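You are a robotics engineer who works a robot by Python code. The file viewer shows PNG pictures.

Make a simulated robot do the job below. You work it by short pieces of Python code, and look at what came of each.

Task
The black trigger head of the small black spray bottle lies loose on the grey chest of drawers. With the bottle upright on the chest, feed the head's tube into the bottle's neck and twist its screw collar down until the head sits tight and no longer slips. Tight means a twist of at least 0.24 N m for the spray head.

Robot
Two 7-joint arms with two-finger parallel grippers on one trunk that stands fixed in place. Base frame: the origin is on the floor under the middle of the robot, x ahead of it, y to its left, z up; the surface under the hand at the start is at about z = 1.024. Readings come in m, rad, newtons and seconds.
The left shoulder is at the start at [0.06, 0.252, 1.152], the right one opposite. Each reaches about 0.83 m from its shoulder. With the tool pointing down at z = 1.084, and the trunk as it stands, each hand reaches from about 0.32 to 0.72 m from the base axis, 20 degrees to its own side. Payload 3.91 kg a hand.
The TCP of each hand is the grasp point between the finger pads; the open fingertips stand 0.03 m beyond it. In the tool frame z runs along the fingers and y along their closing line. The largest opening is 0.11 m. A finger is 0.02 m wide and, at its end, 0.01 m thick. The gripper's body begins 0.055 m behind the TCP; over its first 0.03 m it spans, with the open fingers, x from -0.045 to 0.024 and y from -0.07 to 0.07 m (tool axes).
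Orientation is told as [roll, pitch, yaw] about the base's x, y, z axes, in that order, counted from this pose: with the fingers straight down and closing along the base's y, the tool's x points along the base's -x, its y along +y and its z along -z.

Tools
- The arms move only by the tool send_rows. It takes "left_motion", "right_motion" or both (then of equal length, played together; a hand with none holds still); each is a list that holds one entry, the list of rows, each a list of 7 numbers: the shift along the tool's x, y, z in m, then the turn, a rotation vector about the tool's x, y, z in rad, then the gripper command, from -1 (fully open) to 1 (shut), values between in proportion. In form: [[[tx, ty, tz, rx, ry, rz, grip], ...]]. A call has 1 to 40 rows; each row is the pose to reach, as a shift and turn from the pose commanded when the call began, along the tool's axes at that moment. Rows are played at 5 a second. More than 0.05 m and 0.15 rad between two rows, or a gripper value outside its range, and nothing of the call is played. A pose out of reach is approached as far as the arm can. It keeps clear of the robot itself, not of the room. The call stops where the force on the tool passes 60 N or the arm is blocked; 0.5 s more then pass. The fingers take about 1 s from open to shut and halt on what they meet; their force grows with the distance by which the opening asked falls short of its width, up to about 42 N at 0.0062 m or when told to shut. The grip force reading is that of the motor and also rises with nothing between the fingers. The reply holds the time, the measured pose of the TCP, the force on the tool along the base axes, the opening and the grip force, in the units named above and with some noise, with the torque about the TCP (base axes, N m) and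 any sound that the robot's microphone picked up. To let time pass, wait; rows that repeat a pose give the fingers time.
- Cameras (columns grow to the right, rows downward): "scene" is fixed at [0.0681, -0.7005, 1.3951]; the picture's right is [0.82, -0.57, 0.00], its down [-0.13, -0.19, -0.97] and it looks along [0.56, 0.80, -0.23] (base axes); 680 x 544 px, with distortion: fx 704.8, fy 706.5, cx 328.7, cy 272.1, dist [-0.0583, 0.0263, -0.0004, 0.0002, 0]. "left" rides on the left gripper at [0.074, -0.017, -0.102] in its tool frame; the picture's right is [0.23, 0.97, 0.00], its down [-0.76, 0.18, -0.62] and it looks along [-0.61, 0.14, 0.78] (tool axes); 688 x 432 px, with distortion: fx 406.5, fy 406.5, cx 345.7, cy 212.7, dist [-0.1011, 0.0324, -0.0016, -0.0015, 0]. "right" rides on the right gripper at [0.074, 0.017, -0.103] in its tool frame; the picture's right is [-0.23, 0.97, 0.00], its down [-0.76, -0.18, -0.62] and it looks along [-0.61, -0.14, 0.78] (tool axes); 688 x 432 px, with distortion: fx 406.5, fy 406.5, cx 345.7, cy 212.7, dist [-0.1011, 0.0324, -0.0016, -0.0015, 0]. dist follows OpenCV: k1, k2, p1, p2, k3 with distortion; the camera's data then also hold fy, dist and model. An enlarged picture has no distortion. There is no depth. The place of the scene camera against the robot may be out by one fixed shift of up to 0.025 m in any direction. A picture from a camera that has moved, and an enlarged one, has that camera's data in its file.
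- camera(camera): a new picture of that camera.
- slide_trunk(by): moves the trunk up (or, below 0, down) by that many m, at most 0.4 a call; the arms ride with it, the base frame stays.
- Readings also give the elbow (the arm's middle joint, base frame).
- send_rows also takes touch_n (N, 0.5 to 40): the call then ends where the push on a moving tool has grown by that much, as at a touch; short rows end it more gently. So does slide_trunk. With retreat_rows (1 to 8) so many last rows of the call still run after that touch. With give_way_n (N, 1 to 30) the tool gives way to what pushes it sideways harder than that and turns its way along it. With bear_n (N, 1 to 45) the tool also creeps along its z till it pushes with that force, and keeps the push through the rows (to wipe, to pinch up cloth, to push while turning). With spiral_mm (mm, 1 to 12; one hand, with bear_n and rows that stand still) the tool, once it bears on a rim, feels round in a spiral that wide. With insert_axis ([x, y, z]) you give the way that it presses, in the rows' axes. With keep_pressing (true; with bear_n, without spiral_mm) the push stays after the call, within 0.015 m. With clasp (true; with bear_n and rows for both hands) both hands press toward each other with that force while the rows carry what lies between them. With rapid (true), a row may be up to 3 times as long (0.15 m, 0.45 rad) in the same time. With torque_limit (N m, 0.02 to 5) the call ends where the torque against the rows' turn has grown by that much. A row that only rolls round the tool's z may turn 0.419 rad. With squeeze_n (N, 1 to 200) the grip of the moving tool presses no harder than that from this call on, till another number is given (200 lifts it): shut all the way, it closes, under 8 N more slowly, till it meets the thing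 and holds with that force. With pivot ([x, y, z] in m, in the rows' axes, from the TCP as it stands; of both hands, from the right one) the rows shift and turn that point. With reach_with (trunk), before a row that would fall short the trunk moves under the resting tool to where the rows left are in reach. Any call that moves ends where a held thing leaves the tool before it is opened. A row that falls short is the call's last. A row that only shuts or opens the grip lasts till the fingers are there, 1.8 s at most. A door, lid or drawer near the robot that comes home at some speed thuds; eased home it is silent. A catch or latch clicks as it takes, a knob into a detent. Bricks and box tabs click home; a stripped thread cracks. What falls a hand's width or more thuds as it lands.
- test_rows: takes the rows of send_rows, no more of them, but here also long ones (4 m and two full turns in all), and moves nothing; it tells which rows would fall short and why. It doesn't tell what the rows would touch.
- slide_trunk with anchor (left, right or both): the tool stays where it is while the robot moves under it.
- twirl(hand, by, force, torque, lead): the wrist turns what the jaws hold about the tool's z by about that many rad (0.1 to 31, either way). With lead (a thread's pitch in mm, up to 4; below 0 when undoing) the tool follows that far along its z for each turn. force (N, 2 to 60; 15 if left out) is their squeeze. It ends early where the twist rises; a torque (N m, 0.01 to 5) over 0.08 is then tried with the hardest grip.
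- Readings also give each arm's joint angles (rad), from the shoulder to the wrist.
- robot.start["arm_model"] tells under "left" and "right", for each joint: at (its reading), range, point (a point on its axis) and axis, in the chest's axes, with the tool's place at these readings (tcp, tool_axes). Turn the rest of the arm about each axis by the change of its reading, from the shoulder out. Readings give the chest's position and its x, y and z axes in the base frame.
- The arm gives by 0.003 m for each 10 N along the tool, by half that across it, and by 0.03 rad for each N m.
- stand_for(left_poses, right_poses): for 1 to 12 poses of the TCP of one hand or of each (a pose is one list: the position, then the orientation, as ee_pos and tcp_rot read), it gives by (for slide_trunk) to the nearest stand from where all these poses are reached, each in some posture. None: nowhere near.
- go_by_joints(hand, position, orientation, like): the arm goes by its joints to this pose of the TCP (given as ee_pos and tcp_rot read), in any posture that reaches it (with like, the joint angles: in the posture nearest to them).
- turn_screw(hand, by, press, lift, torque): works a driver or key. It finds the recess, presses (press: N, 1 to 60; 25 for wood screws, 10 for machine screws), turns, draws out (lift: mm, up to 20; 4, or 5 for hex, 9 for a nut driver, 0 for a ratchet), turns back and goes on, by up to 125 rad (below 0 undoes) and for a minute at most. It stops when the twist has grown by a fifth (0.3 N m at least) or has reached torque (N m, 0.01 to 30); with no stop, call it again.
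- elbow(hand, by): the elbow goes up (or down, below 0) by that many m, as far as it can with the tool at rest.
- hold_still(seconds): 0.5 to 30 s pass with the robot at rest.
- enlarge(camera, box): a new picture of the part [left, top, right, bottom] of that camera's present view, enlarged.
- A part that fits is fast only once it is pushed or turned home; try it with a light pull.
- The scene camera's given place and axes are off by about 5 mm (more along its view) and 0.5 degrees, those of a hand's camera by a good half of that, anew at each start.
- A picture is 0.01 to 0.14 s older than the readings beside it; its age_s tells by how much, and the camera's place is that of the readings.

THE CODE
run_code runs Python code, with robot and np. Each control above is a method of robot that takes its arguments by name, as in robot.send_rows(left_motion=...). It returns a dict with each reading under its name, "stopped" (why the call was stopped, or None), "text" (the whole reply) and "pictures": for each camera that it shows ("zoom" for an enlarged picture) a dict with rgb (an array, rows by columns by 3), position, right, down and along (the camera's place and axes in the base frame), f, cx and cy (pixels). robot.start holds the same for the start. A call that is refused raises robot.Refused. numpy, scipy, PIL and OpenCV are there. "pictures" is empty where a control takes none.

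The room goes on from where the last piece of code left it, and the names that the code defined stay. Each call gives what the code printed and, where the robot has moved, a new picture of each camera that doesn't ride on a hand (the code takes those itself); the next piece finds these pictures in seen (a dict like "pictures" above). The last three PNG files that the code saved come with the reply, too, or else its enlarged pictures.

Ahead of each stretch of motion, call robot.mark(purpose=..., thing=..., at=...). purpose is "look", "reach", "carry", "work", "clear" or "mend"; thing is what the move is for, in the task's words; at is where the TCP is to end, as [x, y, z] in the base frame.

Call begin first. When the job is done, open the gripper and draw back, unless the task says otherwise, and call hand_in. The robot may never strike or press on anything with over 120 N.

Request:
begin()

```text
The code runs in /workdir/runs/start0.
clock: 0.0
left_ee_pos: [0.3582, 0.0754, 1.3586]
left_tcp_rot: [-0.001, 0.001, 0.001]
left_ft_force: [0.7, -0.2, 0.4]
left_ft_torque: [0.01, 0.06, -0.03]
left_opening: 0.1099
left_finger_force: 0.1
left_joint angles: [2.861, 0.328, -1.452, 1.412, -0.768, 2.011, -1.817]
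left_elbow: [0.271, 0.3322, 1.3975]
right_ee_pos: [0.3762, -0.3261, 1.3207]
right_tcp_rot: [0.001, -0.002, 0.001]
right_ft_force: [-0.7, 0.0, -0.2]
right_ft_torque: [0.01, -0.04, 0.02]
right_opening: 0.1101
right_finger_force: 0.1
right_joint angles: [0.243, 2.353, 0.789, 1.627, -0.726, 1.89, -2.536]
right_elbow: [0.1286, -0.4729, 1.3941]
trunk travel left (down, up): [-0.414, 0.1]
chest position: [0.0418, 0.0006, 1.1603]
chest axes: [[0.9041, 0.0004, -0.4274], [-0.0004, 1.0, 0.0], [0.4274, 0.0002, 0.9041]]
at 0 s; pictures: scene
```

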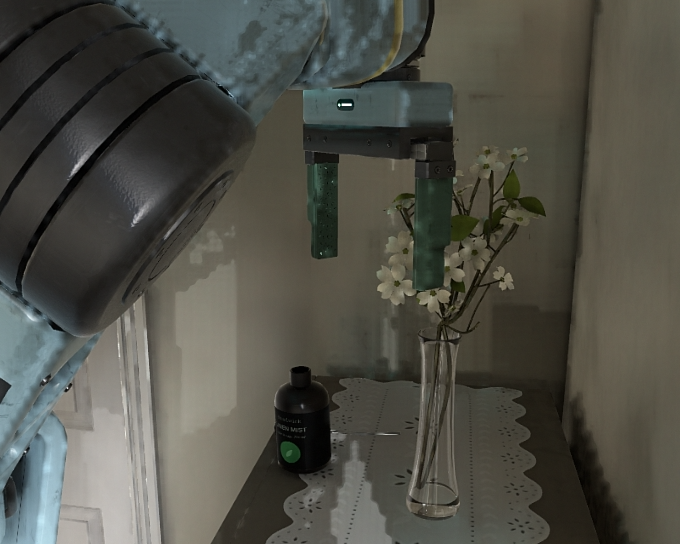

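```python
from PIL import Image
import cv2
def sv(p,name,scale=1):
    im=Image.fromarray(p['rgb'])
    if scale!=1: im=im.resize((int(im.width*scale),int(im.height*scale)),Image.LANCZOS)
    im.save(name)
L0=robot.camera(camera='left')['pictures']; R0=robot.camera(camera='right')['pictures']
print(L0.keys(), {k:v for k,v in L0['left'].items() if k!='rgb'})
sv(L0['left'],'l.png',1.5); sv(R0['right'],'r.png',1.5)
z=robot.enlarge(camera='scene',box=[250,340,470,516])['pictures']
sv(z['zoom'],'z.png')
print({k:v for k,v in z['zoom'].items() if k!='rgb'}, z['zoom']['rgb'].shape)
print(robot.start.keys()); print(robot.start['arm_model'])
```

```text
dict_keys(['left']) {'position': array([0.2834, 0.058 , 1.4612]), 'right': array([-2.277e-01,  9.737e-01, -3.000e-04]), 'down': array([0.7616, 0.1783, 0.6231]), 'along': array([ 0.6067,  0.1417, -0.7821]), 'f': 406.5, 'cx': 345.7, 'cy': 212.7, 'fy': 406.5, 'dist': array([-0.1011,  0.0324, -0.0016, -0.0015,  0.    ]), 'model': 'radial', 'age_s': 0.045}
{'position': array([ 0.0681, -0.7005,  1.3951]), 'right': array([ 0.8203, -0.572 ,  0.    ]), 'down': array([-0.1301, -0.1866, -0.9738]), 'along': array([ 0.557 ,  0.7988, -0.2274]), 'f': 2160.4, 'cx': 243.0, 'cy': -207.6, 'age_s': 0.031} (545, 680, 3)
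dict_keys(['stopped', 'text', 'clock', 'left_ee_pos', 'left_tcp_rot', 'left_ft_force', 'left_ft_torque', 'left_opening', 'left_finger_force', 'left_joint angles', 'left_elbow', 'right_ee_pos', 'right_tcp_rot', 'right_ft_force', 'right_ft_torque', 'right_opening', 'right_finger_force', 'right_joint angles', 'right_elbow', 'trunk travel left (down, up)', 'chest position', 'chest axes', 'pictures', 'arm_model'])
{'left': {'at': [2.86025, 0.3276, -1.45281, 1.41284, -0.76777, 2.00992, -1.81619], 'range': [[-1.15192, 2.96706], [-0.40143, 2.56563], [-2.56563, 2.56563], [0.03491, 2.51327], [-2.86234, 2.86234], [-2.00713, 2.00713], [-3.00197, 3.00197]], 'point': [[0.02, 0.182, 0.0], [0.02, 0.252, 0.0], [0.0462, 0.2841, 0.0908], [0.1068, 0.3309, 0.3129], [0.1164, 0.2586, 0.3853], [0.12, 0.0752, 0.4853], [0.1435, 0.0752, 0.4355]], 'axis': [[0.0, -1.0, 0.0], [-0.9607, 0.0, 0.2776], [-0.2629, -0.3218, -0.9096], [0.9645, -0.1115, -0.2393], [-0.0173, 0.8779, -0.4786], [0.8769, 0.2432, 0.4146], [-0.4274, 0.0001, 0.9041]], 'slides': [False, False, False, False, False, False, False], 'tcp': [0.2012, 0.0752, 0.3135], 'tool_axes': [[-0.9041, -0.0003, -0.4274], [-0.0002, 1.0, -0.0002], [0.4274, -0.0001, -0.9041]]}, 'right': {'at': [0.24225, 2.3534, 0.78906, 1.62717, -0.72623, 1.88932, -2.53666], 'range': [[-1.15192, 2.96706], [-0.40143, 2.56563], [-2.56563, 2.56563], [0.03491, 2.51327], [-2.86234, 2.86234], [-2.00713, 2.00713], [-3.00197, 3.00197]], 'point': [[0.02, -0.182, 0.0], [0.02, -0.252, 0.0], [0.0031, -0.3228, 0.0683], [-0.0194, -0.473, 0.2475], [0.0327, -0.4403, 0.3299], [0.1522, -0.3276, 0.459], [0.1758, -0.3276, 0.4093]], 'axis': [[0.0, -1.0, 0.0], [-0.9708, 0.0, -0.2398], [-0.1691, -0.7091, 0.6845], [-0.8088, 0.4968, 0.3148], [0.5719, 0.5395, 0.6179], [-0.5137, 0.8228, -0.243], [0.4282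, 0.0004, -0.9037]], 'slides': [False, False, False, False, False, False, False], 'tcp': [0.2336, -0.3275, 0.2873], 'tool_axes': [[-0.9037, 0.0005, -0.4282], [0.0003, 1.0, 0.0006], [0.4282, 0.0004, -0.9037]]}}
at 0 s; pictures: l.png, r.png, z.png
```

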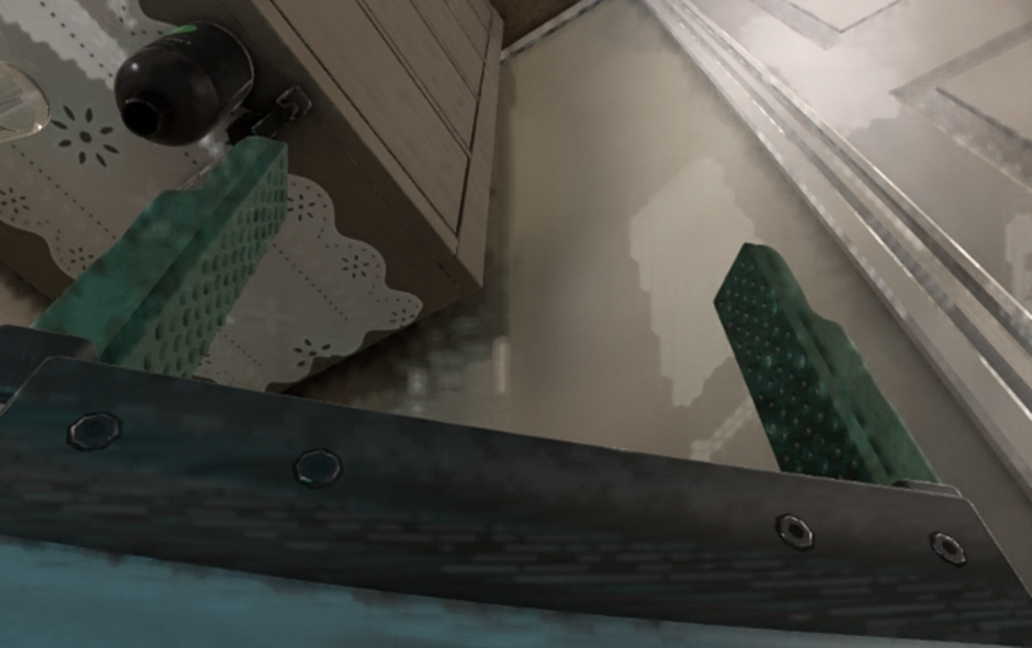

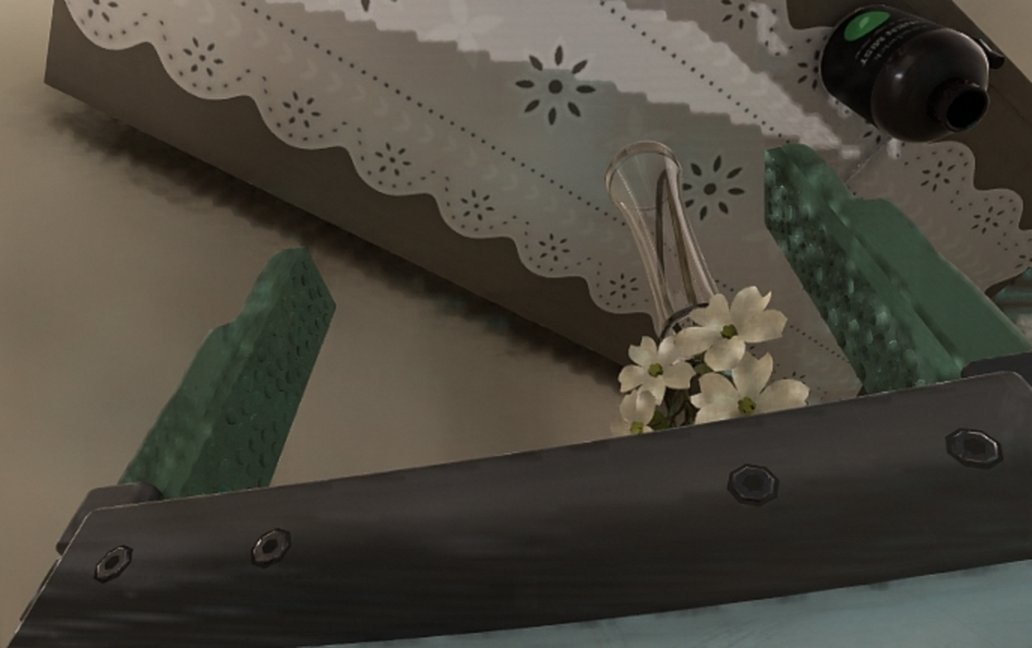

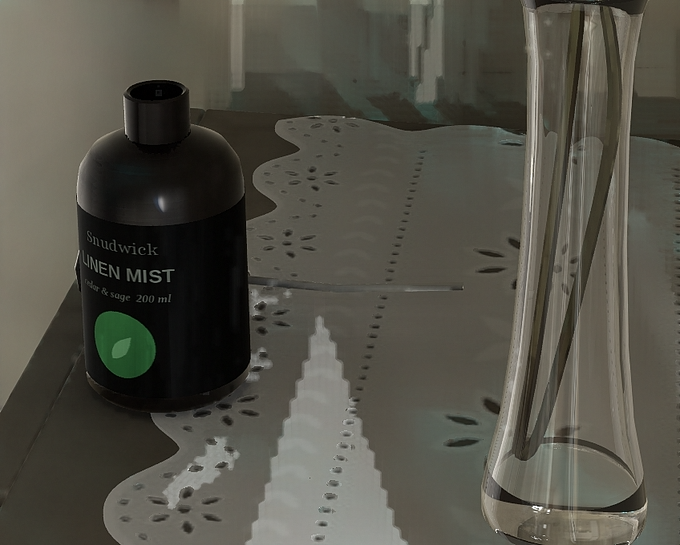

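```python
def zoom(cam,box,name,gam=0.6):
    p=robot.enlarge(camera=cam,box=box)['pictures']['zoom']
    im=(255*(p['rgb']/255.)**gam).astype(np.uint8)
    Image.fromarray(im).save(name)
    return p
zl=zoom('left',[60,0,230,130],'zl.png')
zr=zoom('right',[520,0,688,140],'zr.png')
zs=zoom('scene',[260,355,410,485],'zs.png')
for p in (zl,zr,zs): print({k:v for k,v in p.items() if k!='rgb'}, p['rgb'].shape)
```

```text
{'position': array([0.2834, 0.058 , 1.4612]), 'right': array([-2.277e-01,  9.737e-01, -3.000e-04]), 'down': array([0.7616, 0.1783, 0.6231]), 'along': array([ 0.6067,  0.1417, -0.7821]), 'f': 1241.0, 'cx': 985.0, 'cy': 688.1, 'age_s': 0.045} (433, 688, 3)
{'position': array([ 0.3014, -0.3097,  1.4229]), 'right': array([2.284e-01, 9.736e-01, 4.000e-04]), 'down': array([ 0.7613, -0.1788,  0.6233]), 'along': array([ 0.6069, -0.142 , -0.782 ]), 'f': 1137.6, 'cx': -387.6, 'cy': 640.7, 'age_s': 0.024} (433, 688, 3)
{'position': array([ 0.0681, -0.7005,  1.3951]), 'right': array([ 0.8203, -0.572 ,  0.    ]), 'down': array([-0.1301, -0.1866, -0.9738]), 'along': array([ 0.557 ,  0.7988, -0.2274]), 'f': 2934.7, 'cx': 313.6, 'cy': -344.8, 'age_s': 0.031} (545, 680, 3)
at 0 s; pictures: zl.png, zr.png, zs.png
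```

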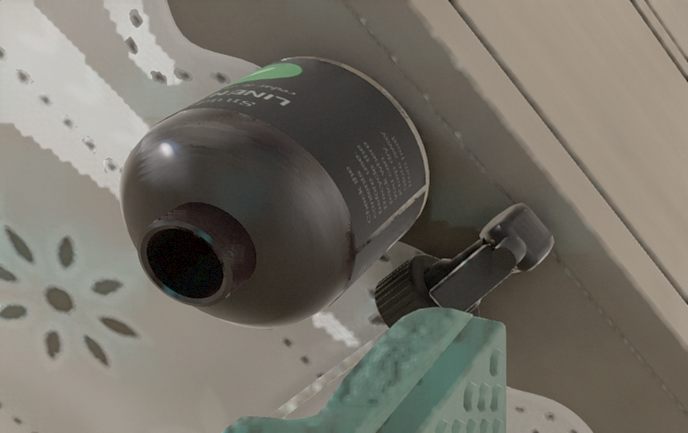

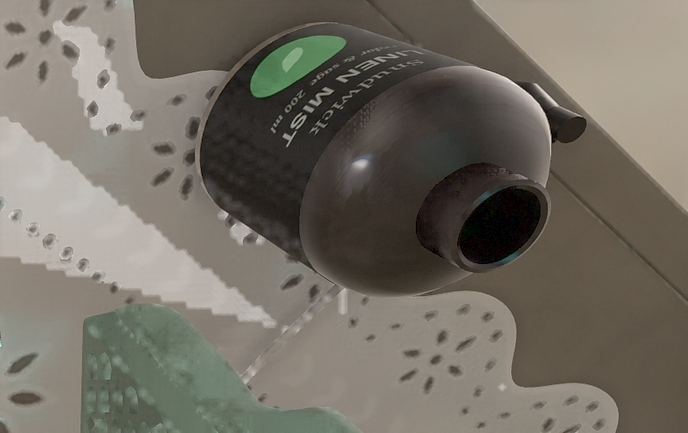

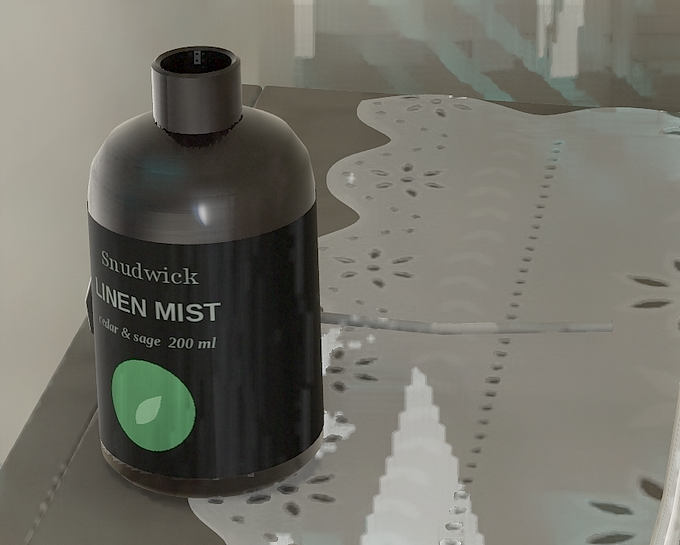

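```python
def ray(p,u,v):
    if 'dist' in p and p.get('dist') is not None:
        K=np.array([[p['f'],0,p['cx']],[0,p.get('fy',p['f']),p['cy']],[0,0,1]])
        x,y=cv2.undistortPoints(np.array([[[u,v]]],float),K,np.array(p['dist']))[0,0]
    else: x,y=(u-p['cx'])/p['f'],(v-p['cy'])/p['f']
    d=np.array(p['along'])+x*np.array(p['right'])+y*np.array(p['down'])
    return np.array(p['position']),d/np.linalg.norm(d)
def tri(*obs):
    A=np.zeros((3,3));b=np.zeros(3);rs=[ray(*o) for o in obs]
    for o,d in rs:
        M=np.eye(3)-np.outer(d,d);A+=M;b+=M@o
    X=np.linalg.solve(A,b)
    return X,[round(float(np.linalg.norm(np.cross(X-o,d))),4) for o,d in rs]
def onz(p,u,v,z):
    o,d=ray(p,u,v);return o+d*(z-o[2])/d[2]
def proj(p,X):
    q=np.array(X)-p['position'];x=q@p['right']/(q@p['along']);y=q@p['down']/(q@p['along'])
    if p.get('dist') is not None:
        k1,k2,p1,p2,k3=p['dist'];r2=x*x+y*y;s=1+k1*r2+k2*r2*r2
        x,y=x*s+2*p1*x*y+p2*(r2+2*x*x),y*s+p1*(r2+2*y*y)+2*p2*x*y
    return np.array([p['cx']+p['f']*x,p['cy']+p.get('fy',p['f'])*y])
np.set_printoptions(precision=4,suppress=True)
print('neck',tri((zl,185,262),(zr,503,224)),tri((zl,185,262),(zr,503,224),(zs,196,61)))
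L=L0['left'];R=R0['right'];S=robot.start['pictures']['scene']
print('flower',tri((L,85/1.5,136/1.5),(R,709/1.5,188/1.5)))
for z0 in (1.024,):
  print('tube tip',onz(zs,612,327,z0+.003),'tube',onz(zs,322,318,z0+.008))
  print('nozzle',onz(zl,520,238,z0+.01),onz(zr,568,125,z0+.01),'collar',onz(zl,405,290,z0+.012))
  print('vase',onz(R,642/1.5,175/1.5,z0),onz(S,433,505,z0))
  print('corners L',onz(L,483/1.5,287/1.5,z0),onz(L,253/1.5,0,z0),onz(L,285/1.5,392/1.5,z0))
  print('corners R',onz(R,45/1.5,82/1.5,z0),onz(R,52/1.5,0,z0),onz(R,615/1.5,365/1.5,z0))
  print('corners S',onz(S,212,544,z0),onz(S,550,385,z0),onz(S,595,544,z0))
print('flowers',tri((R,729/1.5,331/1.5),(S,402,250)),tri((R,655/1.5,370/1.5),(S,432,297)),tri((R,729/1.5,331/1.5),(S,396,283)))
```

```text
neck (array([ 0.4424, -0.1183,  1.1407]), [0.0006, 0.0006]) (array([ 0.4424, -0.1179,  1.1346]), [0.0034, 0.0041, 0.0059])
flower (array([ 0.5186, -0.2225,  1.0338]), [0.0004, 0.0004])
tube tip [ 0.5672 -0.13    1.027 ] tube [ 0.4983 -0.0876  1.032 ]
nozzle [ 0.4596 -0.064   1.034 ] [ 0.4672 -0.0331  1.034 ] collar [ 0.4864 -0.1025  1.036 ]
vase [ 0.5038 -0.2669  1.024 ] [ 0.4966 -0.2616  1.024 ]
corners L [0.5946 0.0985 1.024 ] [ 0.3987 -0.0964  1.024 ] [ 0.7712 -0.0751  1.024 ]
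corners R [ 0.3419 -0.6439  1.024 ] [ 0.3002 -0.6051  1.024 ] [ 0.6819 -0.3102  1.024 ]
corners S [ 0.2942 -0.1972  1.024 ] [ 0.8365 -0.1325  1.024 ] [ 0.569  -0.3915  1.024 ]
flowers (array([ 0.434 , -0.2748,  1.2814]), [0.003, 0.003]) (array([ 0.4645, -0.292 ,  1.2479]), [0.0079, 0.0079]) (array([ 0.4467, -0.2653,  1.2553]), [0.0063, 0.0063])
at 0 s; pictures: none, as the robot has not moved
```

```python
zl2=zoom('left',[135,45,225,110],'zl.png',0.5)
zr2=zoom('right',[625,10,688,60],'zr.png',0.5)
zs2=zoom('scene',[250,400,320,470],'zs.png',0.5)
for p in (zl2,zr2,zs2): print(p['f'],p['cx'],p['cy'], p['rgb'].shape)
print(tri((zl,508,256),(zr,570,127)))
for uv in [(503,58),(600,0),(503,50)]: print(onz(L,uv[0]/1.5,uv[1]/1.5,0))
```

```text
2518.3 1399.5 1077.4 (433, 688, 3)
3097.7 -2194.2 1660.8 (433, 688, 3)
5437.5 678.6 -986.7 (545, 680, 3)
(array([ 0.4523, -0.0576,  1.0693]), [0.0005, 0.0005])
[0.6736 0.1123 0.    ]
[0.501  0.2935 0.    ]
[0.656  0.1085 0.    ]
at 0 s; pictures: zl.png, zr.png, zs.png
```

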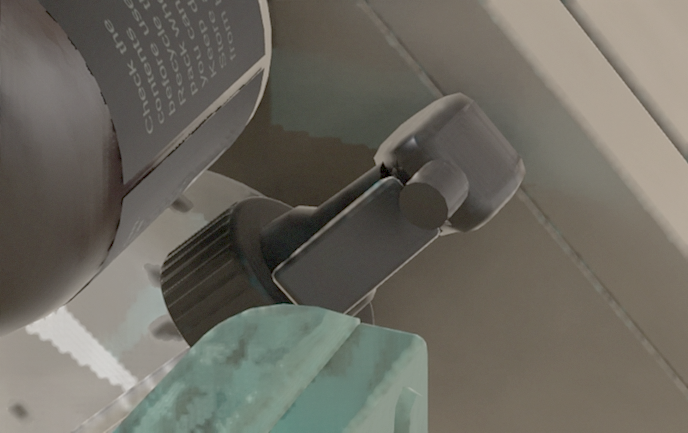

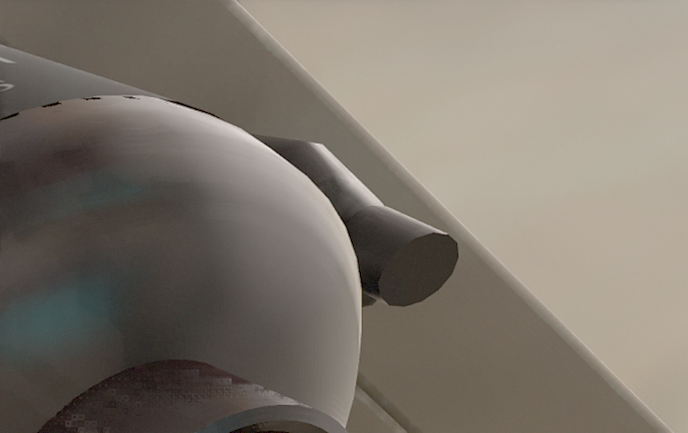

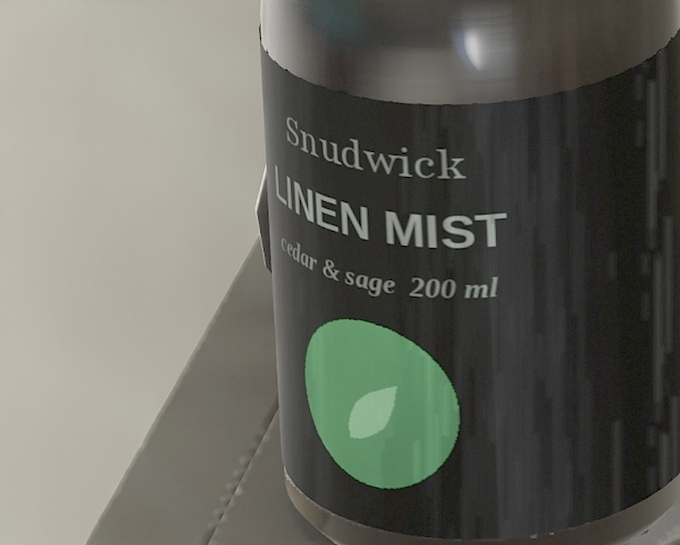

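```python
def projN(p,X):
    q=X-p['position'];w=q@p['along'];x=q@p['right']/w;y=q@p['down']/w
    if p.get('dist') is not None:
        k1,k2,p1,p2,k3=p['dist'];r2=x*x+y*y;s=1+k1*r2+k2*r2*r2
        x,y=x*s+2*p1*x*y+p2*(r2+2*x*x),y*s+p1*(r2+2*y*y)+2*p2*x*y
    return p['cx']+p['f']*x,p['cy']+p.get('fy',p['f'])*y
def ortho(p,z,x0=0.3,x1=0.8,y0=-0.4,y1=0.15,res=0.0006,gam=0.6):
    xs=np.arange(x1,x0,-res);ys=np.arange(y1,y0,-res)
    X=np.stack(list(np.meshgrid(xs,ys,indexing='ij'))+[np.full((len(xs),len(ys)),z)],-1)
    u,v=projN(p,X)
    im=cv2.remap(p['rgb'],u.astype(np.float32),v.astype(np.float32),cv2.INTER_CUBIC)
    im=(255*(im/255.)**gam).astype(np.uint8).copy()
    for x in np.arange(np.ceil(x0*20)/20,x1,0.05):
        r=int((x1-x)/res);cv2.line(im,(0,r),(im.shape[1],r),(255,255,0),1);cv2.putText(im,'%.2f'%x,(2,r-2),0,0.4,(255,0,0))
    for y in np.arange(np.ceil(y0*20)/20,y1,0.05):
        c=int((y1-y)/res);cv2.line(im,(c,0),(c,im.shape[0]),(255,255,0),1);cv2.putText(im,'%.2f'%y,(c+2,12),0,0.4,(255,0,0))
    return im
for n,p in (('ol',L),('or',R),('os',S)): Image.fromarray(ortho(p,1.028)).save(n+'.png')
```

```text
at 0 s; pictures: ol.png, or.png, os.png
```

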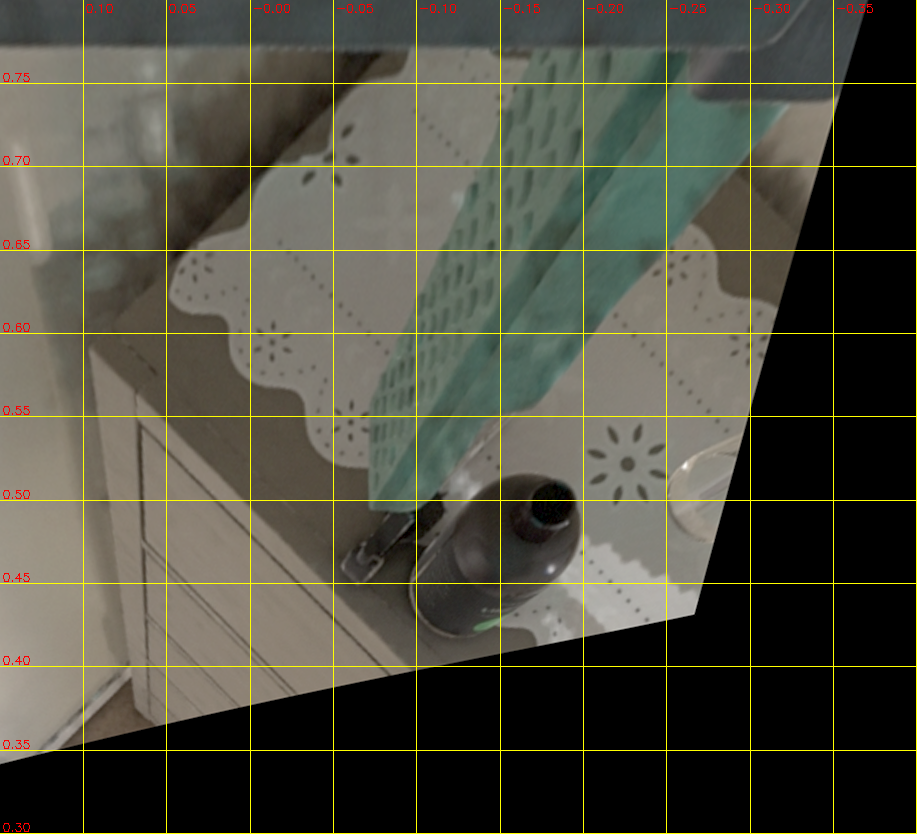

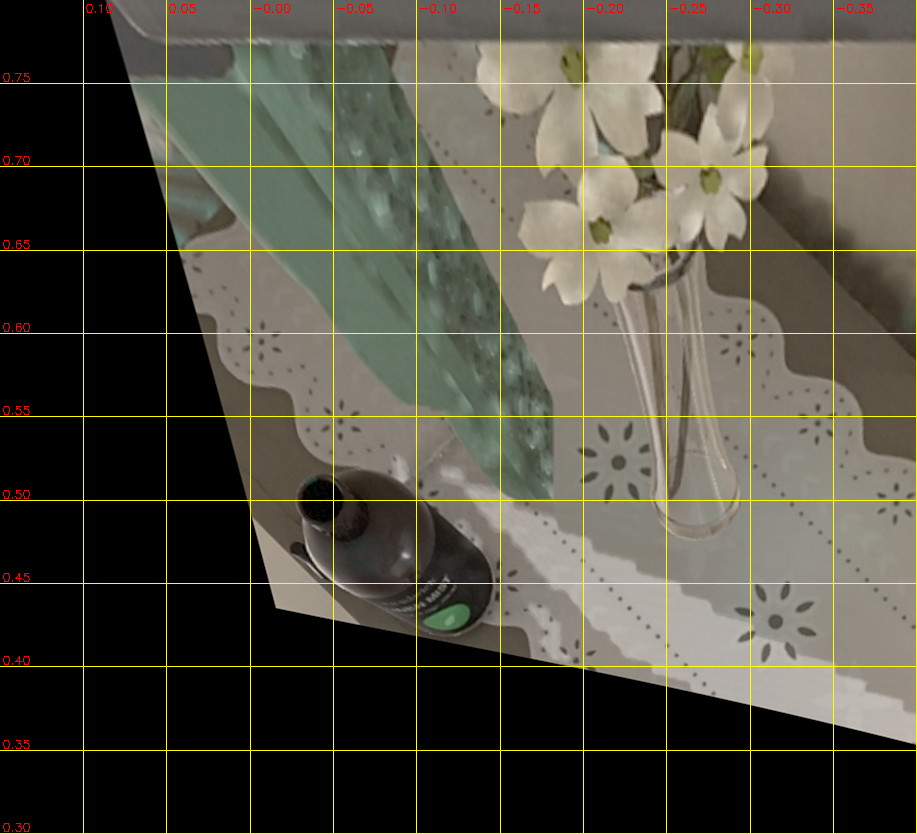

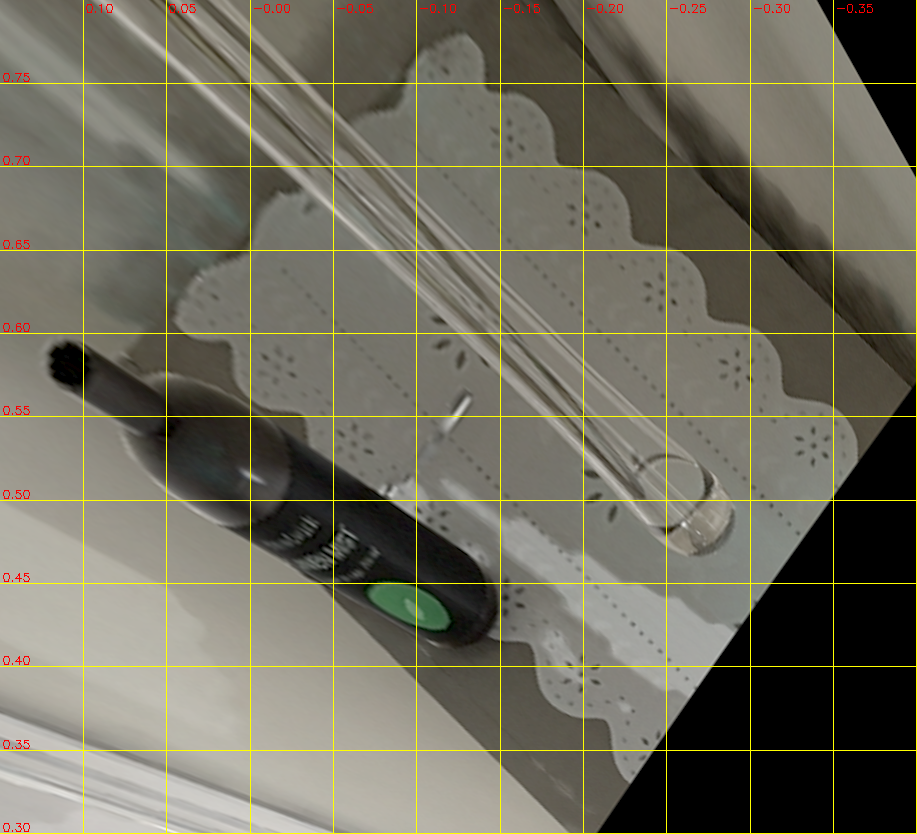

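```python
from scipy.spatial.transform import Rotation as Rot, Slerp
from scipy.optimize import least_squares
def o2i(p,c,r,z=1.028): return proj(p,[0.8-r*0.0006,0.15-c*0.0006,z])
def nrm(p,u,v):
    o,d=ray(p,u,v);return d
obs=[] # (pt,cam,dir)
flat={'A':dict(L=(628,464),R=(618,462)),'f1':dict(L=(272,342),R=(262,342),S=(277,367)),'f2':dict(L=(351,422),R=(341,421),S=(353,445)),
'b1':dict(L=(749,345),R=(738,343),S=(737,369)),'b2':dict(R=(818,423),S=(813,446)),'f4':dict(R=(577,652),S=(581,673))}
C=dict(L=L,R=R,S=S)
for k,v in flat.items():
    for c,cr in v.items(): obs.append((k,c,nrm(C[c],*o2i(C[c],*cr))))
obs+=[('neck','L',nrm(zl,185,262)),('neck','R',nrm(zr,503,224)),('neck','S',nrm(zs,196,61)),('noz','L',nrm(zl2,424,207)),('noz','R',nrm(zr2,419,269))]
names=list(flat)+['neck','noz']
def res(x):
    r=[];cam={c:x[6*i:6*i+6] for i,c in enumerate('LRS')};P={n:x[18+3*i:21+3*i] for i,n in enumerate(names)}
    for n,c,d in obs:
        o=C[c]['position']+cam[c][:3];dd=Rot.from_rotvec(cam[c][3:]).apply(d);v=P[n]-o
        r+=list((v/np.linalg.norm(v)-dd)/0.0012)
    for c in 'LR': r+=list(cam[c][:3]/0.002)+list(cam[c][3:]/0.004)
    r+=list(cam['S'][:3]/0.012)+list(cam['S'][3:]/0.006)
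    zs_=np.array([P[n][2] for n in flat]);r+=list((zs_-zs_.mean())/0.0003)+[(zs_.mean()-1.025)/0.002]
    return np.array(r)
x0=np.r_[np.zeros(18),np.tile([0.5,-0.1,1.03],len(names))]
s=least_squares(res,x0);print(s.cost);print(s.x[:18].reshape(3,6))
for i,n in enumerate(names): print(n,s.x[18+3*i:21+3*i])
Rd=np.diag([-1.,1,-1])
def Rm(rpy): return Rot.from_euler('xyz',rpy).as_matrix()@Rd
def rpy(Rt): return Rot.from_matrix(Rt@Rd.T).as_euler('xyz')
def frame(z,xh):
    z=np.array(z,float);z/=np.linalg.norm(z);x=np.array(xh,float);x=x-z*(x@z);x/=np.linalg.norm(x);return np.c_[x,np.cross(z,x),z]
def row(p0,R0_,p,Rt,g): return list(R0_.T@(np.array(p)-p0))+list(Rot.from_matrix(R0_.T@Rt).as_rotvec())+[g]
st=robot.start
pL=np.array(st['left_ee_pos']);RL=Rm(st['left_tcp_rot']);pR=np.array(st['right_ee_pos']);RR=Rm(st['right_tcp_rot'])
d=np.array([.77,-.64,-0.05]);Rg=frame(d,[0,0,1])
print(robot.stand_for(left_poses=[[0.46,-0.06,1.04]+list(rpy(Rg)),[0.445,-0.12,1.30,0,0,2.5],[0.445,-0.12,1.16,0,0,2.5]])['text'])
for yaw in (0,20,45):
  for t in (10,25):
    a,b=np.radians([yaw,t]);Rb=frame([np.cos(a)*np.cos(b),np.sin(a)*np.cos(b),-np.sin(b)],[0,0,1])
    print(yaw,t,robot.stand_for(right_poses=[[0.445,-0.12,1.07]+list(rpy(Rb))])['text'])
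```

```text
10.50147382637444
[[ 0.0007  0.0019 -0.001   0.0023  0.0019  0.0024]
 [-0.0007 -0.0014 -0.0014  0.0002  0.0012 -0.0017]
 [-0.0018 -0.0156  0.0105  0.0003 -0.0006  0.0005]]
A [ 0.5215 -0.2227  1.0271]
f1 [ 0.5941 -0.0095  1.0271]
f2 [ 0.5463 -0.0568  1.0271]
b1 [ 0.5927 -0.2947  1.0271]
b2 [ 0.5446 -0.3424  1.0271]
f4 [ 0.4071 -0.1977  1.027 ]
neck [ 0.4446 -0.1173  1.1348]
noz [ 0.4544 -0.0564  1.065 ]
by: None
0 10 by: None
0 25 by: None
20 10 by: None
20 25 by: -0.2
45 10 by: 0.0
45 25 by: 0.0
at 0 s; pictures: scene
```

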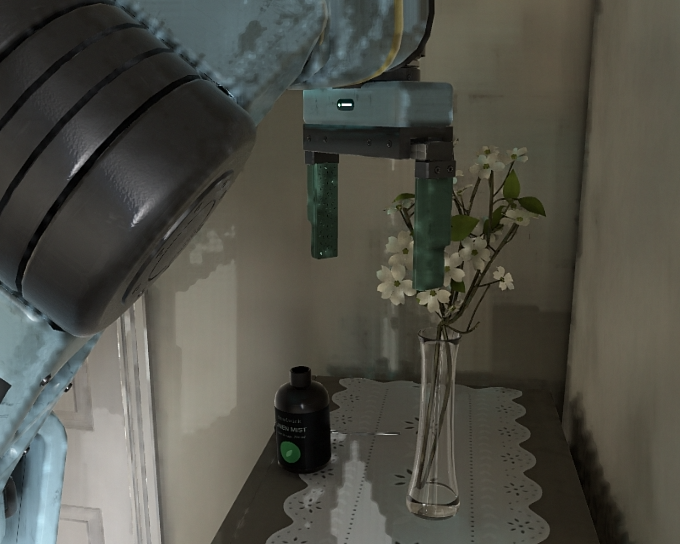

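```python
AM=robot.start['arm_model']
state=dict(robot.start)
def fk(hand,q,stt=None,full=False):
    stt=stt or state
    m=AM[hand];Rc=np.array(stt['chest axes']).T;pc=np.array(stt['chest position'])
    Rt=np.eye(3);t=np.zeros(3);pts=[]
    for i in range(7):
        p=np.array(m['point'][i]);a=np.array(m['axis'][i]);a=a/np.linalg.norm(a)
        pts.append(pc+Rc@(Rt@p+t))
        Ri=Rot.from_rotvec(a*(q[i]-m['at'][i])).as_matrix()
        t=t+Rt@(p-Ri@p);Rt=Rt@Ri
    P=pc+Rc@(Rt@np.array(m['tcp'])+t);Q=Rc@Rt@np.array(m['tool_axes']).T
    return (P,Q,np.array(pts)) if full else (P,Q)
print(fk('left',st['left_joint angles'],full=True))
def ik(hand,P,Q,q0,w=1e-3):
    lo,hi=np.array(AM[hand]['range']).T
    q0=np.clip(q0,lo+1e-3,hi-1e-3)
    def f(q):
        p,r=fk(hand,q);return np.r_[p-P,0.3*Rot.from_matrix(r@Q.T).as_rotvec(),w*(q-q0)]
    s=least_squares(f,q0,bounds=(lo,hi),max_nfev=60);return s.x,np.linalg.norm(s.fun[:6])
def dirv(yaw,t):
    a,b=np.radians([yaw,t]);return np.array([np.cos(a)*np.cos(b),np.sin(a)*np.cos(b),-np.sin(b)])
for t in (0,5,15,30,45,60):
  for up in (1,-1):
    Rg=frame(dirv(-40,t),[0,0,up])
    print(t,up,[robot.stand_for(left_poses=[list(np.array([0.46,-0.06,1.04])-b*Rg[:,2])+list(rpy(Rg))])['text'] for b in (0,0.06)],ik('left',np.array([0.46,-0.06,1.04]),Rg,st['left_joint angles']))
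for z in (1.3,1.16):
  for yw in (0,2.5,4): print(z,yw,robot.stand_for(left_poses=[[0.445,-0.12,z,0,0,yw]])['text'],ik('left',np.array([0.445,-0.12,z]),Rm([0,0,yw]),np.r_[st['left_joint angles'][:6],-1.8+yw]))
```

```text
(array([0.3575, 0.0762, 1.3583]), array([[-1.0001, -0.0002,  0.0009],
       [-0.0003,  1.    , -0.0005],
       [-0.0009, -0.0005, -1.0001]]), array([[0.0598, 0.1826, 1.1518],
       [0.0598, 0.2526, 1.1518],
       [0.1222, 0.2848, 1.2227],
       [0.2717, 0.3317, 1.3977],
       [0.3113, 0.2596, 1.4592],
       [0.3574, 0.0763, 1.5484],
       [0.3574, 0.0763, 1.4933]]))
solution.py:74: UserWarning: Gimbal lock detected. Setting third angle to zero since it is not possible to uniquely determine all angles.
0 1 ['by: 0.0', 'by: 0.0'] (array([ 1.597 ,  0.4446, -1.5691,  2.2276, -0.3584, -1.0683, -1.6694]), np.float64(2.0630815152388346e-05))
0 -1 ['by: 0.0', 'by: 0.0'] (array([ 0.7818,  0.1244, -0.6615,  2.2162, -2.8623,  0.8216, -3.002 ]), np.float64(0.04245791115295366))
5 1 ['by: 0.0', 'by: 0.0'] (array([ 1.7756,  0.4345, -1.6841,  2.2438, -0.2182, -1.1266, -1.5792]), np.float64(2.1466078789923612e-05))
5 -1 ['by: 0.0', 'by: 0.0'] (array([ 0.8077,  0.0941, -0.6546,  2.232 , -2.8623,  0.9633, -3.002 ]), np.float64(0.03895379190043361))
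15 1 ['by: 0.0', 'by: 0.0'] (array([ 2.1552,  0.3628, -1.9217,  2.2517,  0.0611, -1.1264, -1.3395]), np.float64(2.2106958456245043e-05))
15 -1 ['by: 0.0', 'by: 0.0'] (array([ 1.4588,  0.3891, -1.1777,  2.2405, -2.8623,  1.1753, -2.2165]), np.float64(0.02816369555119758))
30 1 ['by: 0.0', 'by: 0.0'] (array([ 1.5096,  0.3014, -1.1619,  2.2025, -2.7044,  1.3994,  0.8974]), np.float64(6.978721342312972e-05))
30 -1 ['by: 0.0', 'by: 0.0'] (array([ 2.089 ,  0.3806, -1.6984,  2.2026, -2.6185,  1.1194, -1.6948]), np.float64(1.5501213094798473e-05))
45 1 ['by: 0.0', 'by: 0.0'] (array([ 1.8161,  0.3013, -1.3105,  2.0879, -2.3094,  1.4193,  1.0139]), np.float64(6.829954894233216e-05))
45 -1 ['by: 0.0', 'by: 0.0'] (array([ 2.2136,  0.3281, -1.6903,  2.0881, -2.1841,  1.1006, -1.8616]), np.float64(1.1864459098124936e-05))
60 1 ['by: 0.0', 'by: 0.0'] (array([ 1.9987,  0.2463, -1.3955,  1.9217, -1.9559,  1.4386,  0.9721]), np.float64(1.9248283886297604e-05))
60 -1 ['by: 0.0', 'by: 0.0'] (array([ 2.3103,  0.2518, -1.7099,  1.9219, -1.7791,  1.1282, -2.0708]), np.float64(8.238224425770924e-06))
1.3 0 by: None (array([ 2.7409, -0.3773, -1.5956,  0.5243, -0.9421,  1.9863, -2.1123]), np.float64(2.9511426788717254e-05))
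1.3 2.5 by: None (array([ 2.7408, -0.3775, -1.5957,  0.5239, -0.9422,  1.9864,  0.3874]), np.float64(2.9568448998355313e-05))
1.3 4 by: None (array([ 2.7408, -0.3772, -1.5956,  0.5244, -0.9421,  1.9863,  1.8877]), np.float64(2.9499994884580443e-05))
1.16 0 by: 0.0 (array([ 2.5472, -0.1677, -1.6574,  1.1396, -1.0192,  1.6363, -1.8396]), np.float64(3.6242613669968354e-06))
1.16 2.5 by: 0.0 (array([ 2.5471, -0.1678, -1.6574,  1.1394, -1.0192,  1.6363,  0.6602]), np.float64(3.625823534399126e-06))
1.16 4 by: 0.0 (array([ 2.5471, -0.1676, -1.6574,  1.1396, -1.0192,  1.6363,  2.1603]), np.float64(3.623255017802345e-06))
at 0 s; pictures: scene
```

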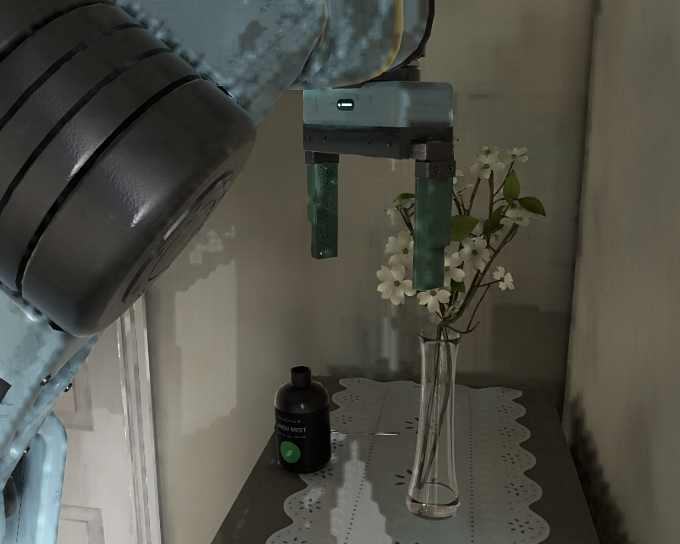

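```python
import warnings;warnings.filterwarnings('ignore')
for z in (1.22,1.25,1.27,1.29,1.31):
    print(z,[ (t,robot.stand_for(left_poses=[list(np.array([0.445,-0.117,1.135])-(z-1.135)*dirv(-40,t))+list(rpy(frame(dirv(-40,t),dirv(-40,0))))])['text']) for t in (90,85,80,75,70)])
def ikj(hand,P,Q,q0,j,val):
    def f(q):
        p,r=fk(hand,q);return np.r_[p-P,0.3*Rot.from_matrix(r@Q.T).as_rotvec(),q[j]-val]
    s=least_squares(f,q0,max_nfev=60);return s.x,np.linalg.norm(s.fun)
Rg=frame(dirv(-40,3),[0,0,1]);q=np.array([1.597,0.4446,-1.5691,2.2276,-0.3584-np.pi,1.0683,-1.6694+np.pi])
for v in np.arange(2.0,-0.8,-0.25):
    q,e=ikj('left',np.array([0.46,-0.06,1.04]),Rg,q,0,v);print(q,round(e,4),fk('left',q,full=True)[2][3])
Pp=np.array([0.46,-0.06,1.04])-0.07*Rg[:,2]+[0,0,0.02]
Rmid=frame(dirv(-40,55),[0,-1,0]);Pmid=np.array([0.39,0.01,1.2])
r=robot.test_rows(left_motion=[[row(pL,RL,Pmid,Rmid,0),row(pL,RL,Pp,frame(dirv(-40,15),[0,0,1]),0),row(pL,RL,Pp,Rg,0),row(pL,RL,[0.46,-0.06,1.04],Rg,0)]]);print(r['text']);print(r.keys())
```

```text
1.22 [(90, 'by: None'), (85, 'by: 0.0'), (80, 'by: 0.0'), (75, 'by: 0.0'), (70, 'by: 0.0')]
1.25 [(90, 'by: None'), (85, 'by: 0.0'), (80, 'by: 0.0'), (75, 'by: 0.0'), (70, 'by: 0.0')]
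1.27 [(90, 'by: None'), (85, 'by: 0.0'), (80, 'by: 0.0'), (75, 'by: 0.0'), (70, 'by: 0.0')]
1.29 [(90, 'by: None'), (85, 'by: 0.0'), (80, 'by: 0.0'), (75, 'by: 0.0'), (70, 'by: 0.0')]
1.31 [(90, 'by: None'), (85, 'by: None'), (80, 'by: 0.0'), (75, 'by: 0.0'), (70, 'by: 0.0')]
[ 2.      0.3827 -1.9177  2.2382 -3.4249  1.1899  1.8371] 0.0 [0.3789 0.3509 1.1376]
[ 1.75    0.4365 -1.6819  2.2382 -3.4193  1.1197  1.5725] 0.0 [0.3623 0.3665 1.067 ]
[ 1.5     0.435  -1.4453  2.2383 -3.3941  1.0558  1.3083] 0.0 [0.3356 0.366  1.0009]
[ 1.25    0.3777 -1.2096  2.2383 -3.3465  0.9979  1.02  ] 0.0 [0.2982 0.3494 0.9386]
[ 1.      0.2541 -0.9768  2.2383 -3.2691  0.95    0.6782] 0.0 [0.248  0.3123 0.8821]
[ 0.75    0.0415 -0.7508  2.2383 -3.1524  0.9254  0.2456] 0.0 [0.1818 0.246  0.8407]
[ 0.5    -0.2906 -0.541   2.2383 -3.004   0.9542 -0.3044] 0.0 [0.1038 0.1424 0.8394]
[ 0.25   -0.737  -0.3766  2.2383 -2.8854  1.0617 -0.9218] 0.0 [0.0417 0.0207 0.9118]
[ 0.     -1.1398 -0.3335  2.2383 -2.8576  1.1862 -1.4107] 0.0 [ 0.0299 -0.0539  1.0221]
[-0.25   -1.3385 -0.4483  2.2383 -2.8687  1.2491 -1.6445] 0.0 [ 0.0399 -0.0743  1.0853]
[-0.5    -1.4179 -0.6411  2.2383 -2.8781  1.2752 -1.7442] 0.0 [ 0.0474 -0.0791  1.113 ]
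[-0.75   -1.454  -0.8607  2.2382 -2.8842  1.2887 -1.7972] 0.0 [ 0.0521 -0.0806  1.1277]
left hand would fall short: row 2, 3, 4 (row 2: joint 4, 5 at its end (1 is at the shoulder); short by 0.013 m and 0.105 rad; another posture of the arm reaches the last pose; with reach_with the robot looks for a place from which the rows are in reach)
dict_keys(['stopped', 'text', 'left hand would fall short', 'pictures'])
at 0 s; pictures: scene
```

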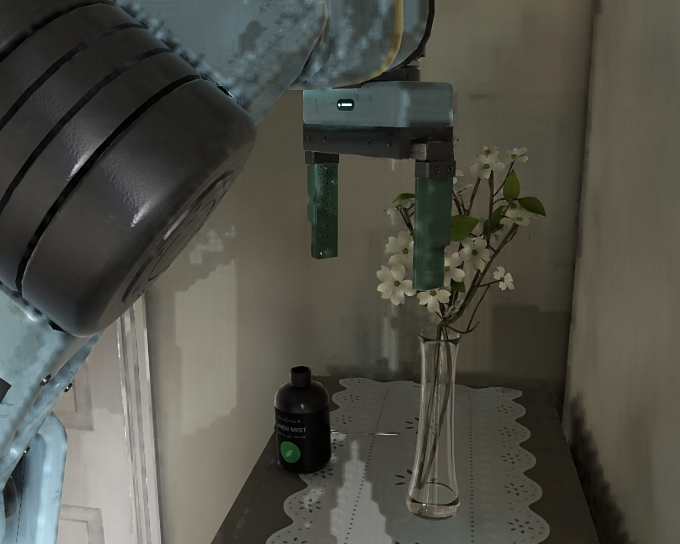

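```python
for xy in ([0.445,-0.117],[0.455,-0.107],[0.465,-0.097],[0.475,-0.087],[0.44,-0.10],[0.455,-0.085]):
    print(xy,[(z,robot.stand_for(left_poses=[xy+[z,0,0,2.4]])['text'][4:]) for z in (1.15,1.17,1.18,1.19,1.2,1.22,1.25,1.28,1.3)])
for z in (1.16,1.18,1.2,1.25):
    print(z,robot.test_rows(left_motion=[[row(pL,RL,[0.42,-0.03,1.25],RL,0),row(pL,RL,[0.445,-0.117,z],RL,0)]])['text'])
zf=zoom('scene',[360,130,580,350],'zf.png',0.8)
zf2=zoom('right',[380,150,580,310],'zf2.png',0.8)
```

```text
[0.445, -0.117] [(1.15, '0.0'), (1.17, '0.0'), (1.18, '0.0'), (1.19, '0.0'), (1.2, 'None'), (1.22, 'None'), (1.25, 'None'), (1.28, 'None'), (1.3, 'None')]
[0.455, -0.107] [(1.15, '0.0'), (1.17, '0.0'), (1.18, '0.0'), (1.19, '0.0'), (1.2, '0.0'), (1.22, 'None'), (1.25, 'None'), (1.28, 'None'), (1.3, 'None')]
[0.465, -0.097] [(1.15, '0.0'), (1.17, '0.0'), (1.18, '0.0'), (1.19, '0.0'), (1.2, '0.0'), (1.22, '0.0'), (1.25, 'None'), (1.28, 'None'), (1.3, 'None')]
[0.475, -0.087] [(1.15, '0.0'), (1.17, '0.0'), (1.18, '0.0'), (1.19, '0.0'), (1.2, '0.0'), (1.22, '0.0'), (1.25, 'None'), (1.28, 'None'), (1.3, 'None')]
[0.44, -0.1] [(1.15, '0.0'), (1.17, '0.0'), (1.18, '0.0'), (1.19, '0.0'), (1.2, '0.0'), (1.22, '0.0'), (1.25, '0.0'), (1.28, 'None'), (1.3, 'None')]
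[0.455, -0.085] [(1.15, '0.0'), (1.17, '0.0'), (1.18, '0.0'), (1.19, '0.0'), (1.2, '0.0'), (1.22, '0.0'), (1.25, '0.0'), (1.28, '0.0'), (1.3, 'None')]
1.16 every row is in reach
1.18 every row is in reach
1.2 every row is in reach
1.25 left hand would fall short: row 2 (row 2: the arm would meet the robot's body; short by 0.012 m and 0.0 rad; no clear posture reaches the last pose from here; it does with the tool turned by [-0.262, 0.0, 0.0] rad about the base axes; with reach_with the robot looks for a place from which the rows are in reach)
at 0 s; pictures: scene, zf.png, zf2.png
```

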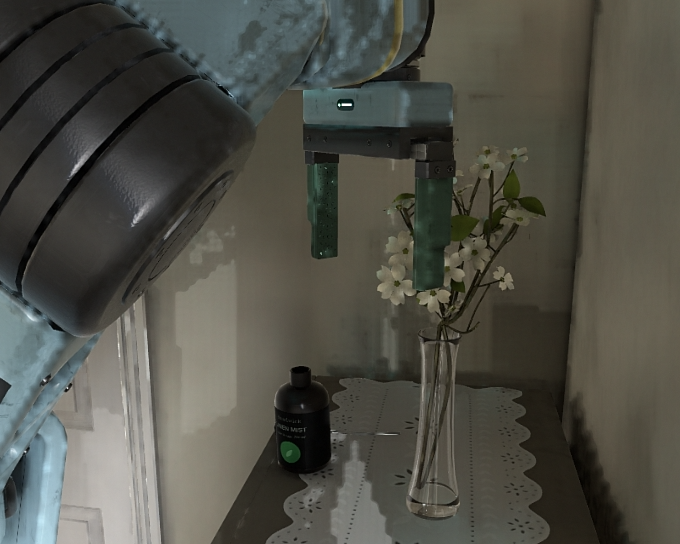

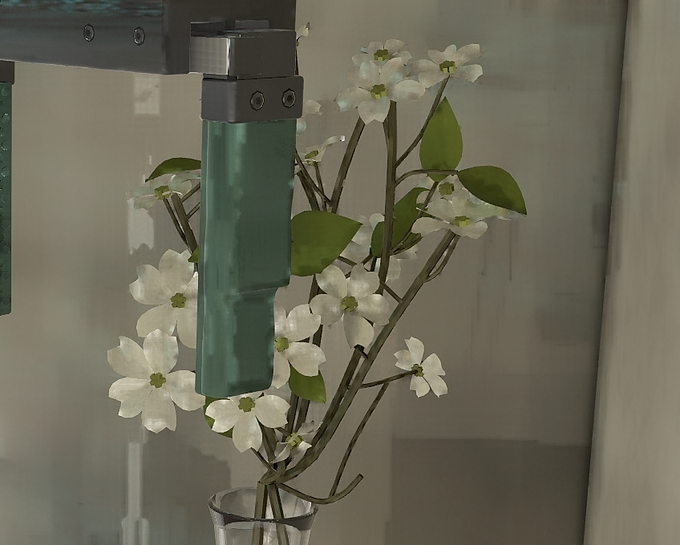

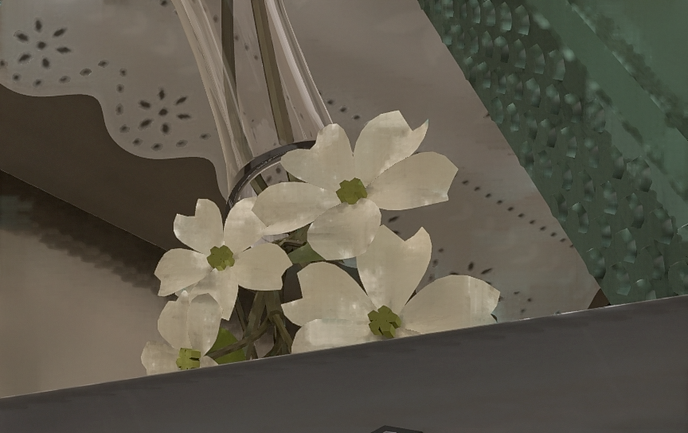

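```python
cal={c:s_ for c,s_ in zip('LRS',least_squares(res,x0).x[:18].reshape(3,6))}
def corr(p,c):
    q=dict(p);q['position']=p['position']+cal[c][:3];Rr=Rot.from_rotvec(cal[c][3:])
    for k in ('right','down','along'): q[k]=Rr.apply(p[k])
    return q
Sc,Lc,Rc_=corr(S,'S'),corr(L,'L'),corr(R,'R')
def vint(a,b):
    (o1,d1),(o2,d2)=ray(*a),ray(*b)
    t=np.linalg.solve(np.c_[d1[:2],-d2[:2]],o2[:2]-o1[:2]);return o1+t[0]*d1,o2+t[1]*d2
for a in [(643,5),(1030,488)]:
  for b in [(145,300),(164,535)]:
    X,Y=vint((Lc,a[0]/1.5,a[1]/1.5),(Sc,*b));print(X,Y,X[0]+X[1])
zw=zoom('left',[310,0,688,237],'zw.png',0.9)
zw2=zoom('scene',[0,280,330,544],'zw2.png',0.9)
zfc,zf2c=corr(zf,'S'),corr(zf2,'R')
print(tri((zfc,157,379),(zf2c,351,191)),tri((zfc,178,301),(zf2c,384,321)),tri((zfc,246,404),(zf2c,221,257)),tri((zfc,281,343),(zf2c,189,359)))
print(tri((zfc,263,505),(zf2c,290,205)))
```

```text
[0.433  0.3085 0.377 ] [0.433  0.3085 1.1165] 0.7414791455814376
[0.4479 0.3335 0.268 ] [0.4479 0.3335 0.6847] 0.7814787955393424
[0.4399 0.3279 1.3121] [0.4399 0.3279 1.111 ] 0.76780084965661
[0.4559 0.3554 1.2969] [0.4559 0.3554 0.6696] 0.8113388510529019
(array([ 0.4478, -0.2706,  1.2602]), [0.0001, 0.0001]) (array([ 0.4555, -0.272 ,  1.2873]), [0.0005, 0.0005]) (array([ 0.4655, -0.2968,  1.2544]), [0.0003, 0.0003]) (array([ 0.47  , -0.3077,  1.2771]), [0.0002, 0.0002])
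(array([ 0.4986, -0.2728,  1.2057]), [0.0003, 0.0003])
at 0 s; pictures: zw.png, zw2.png
```

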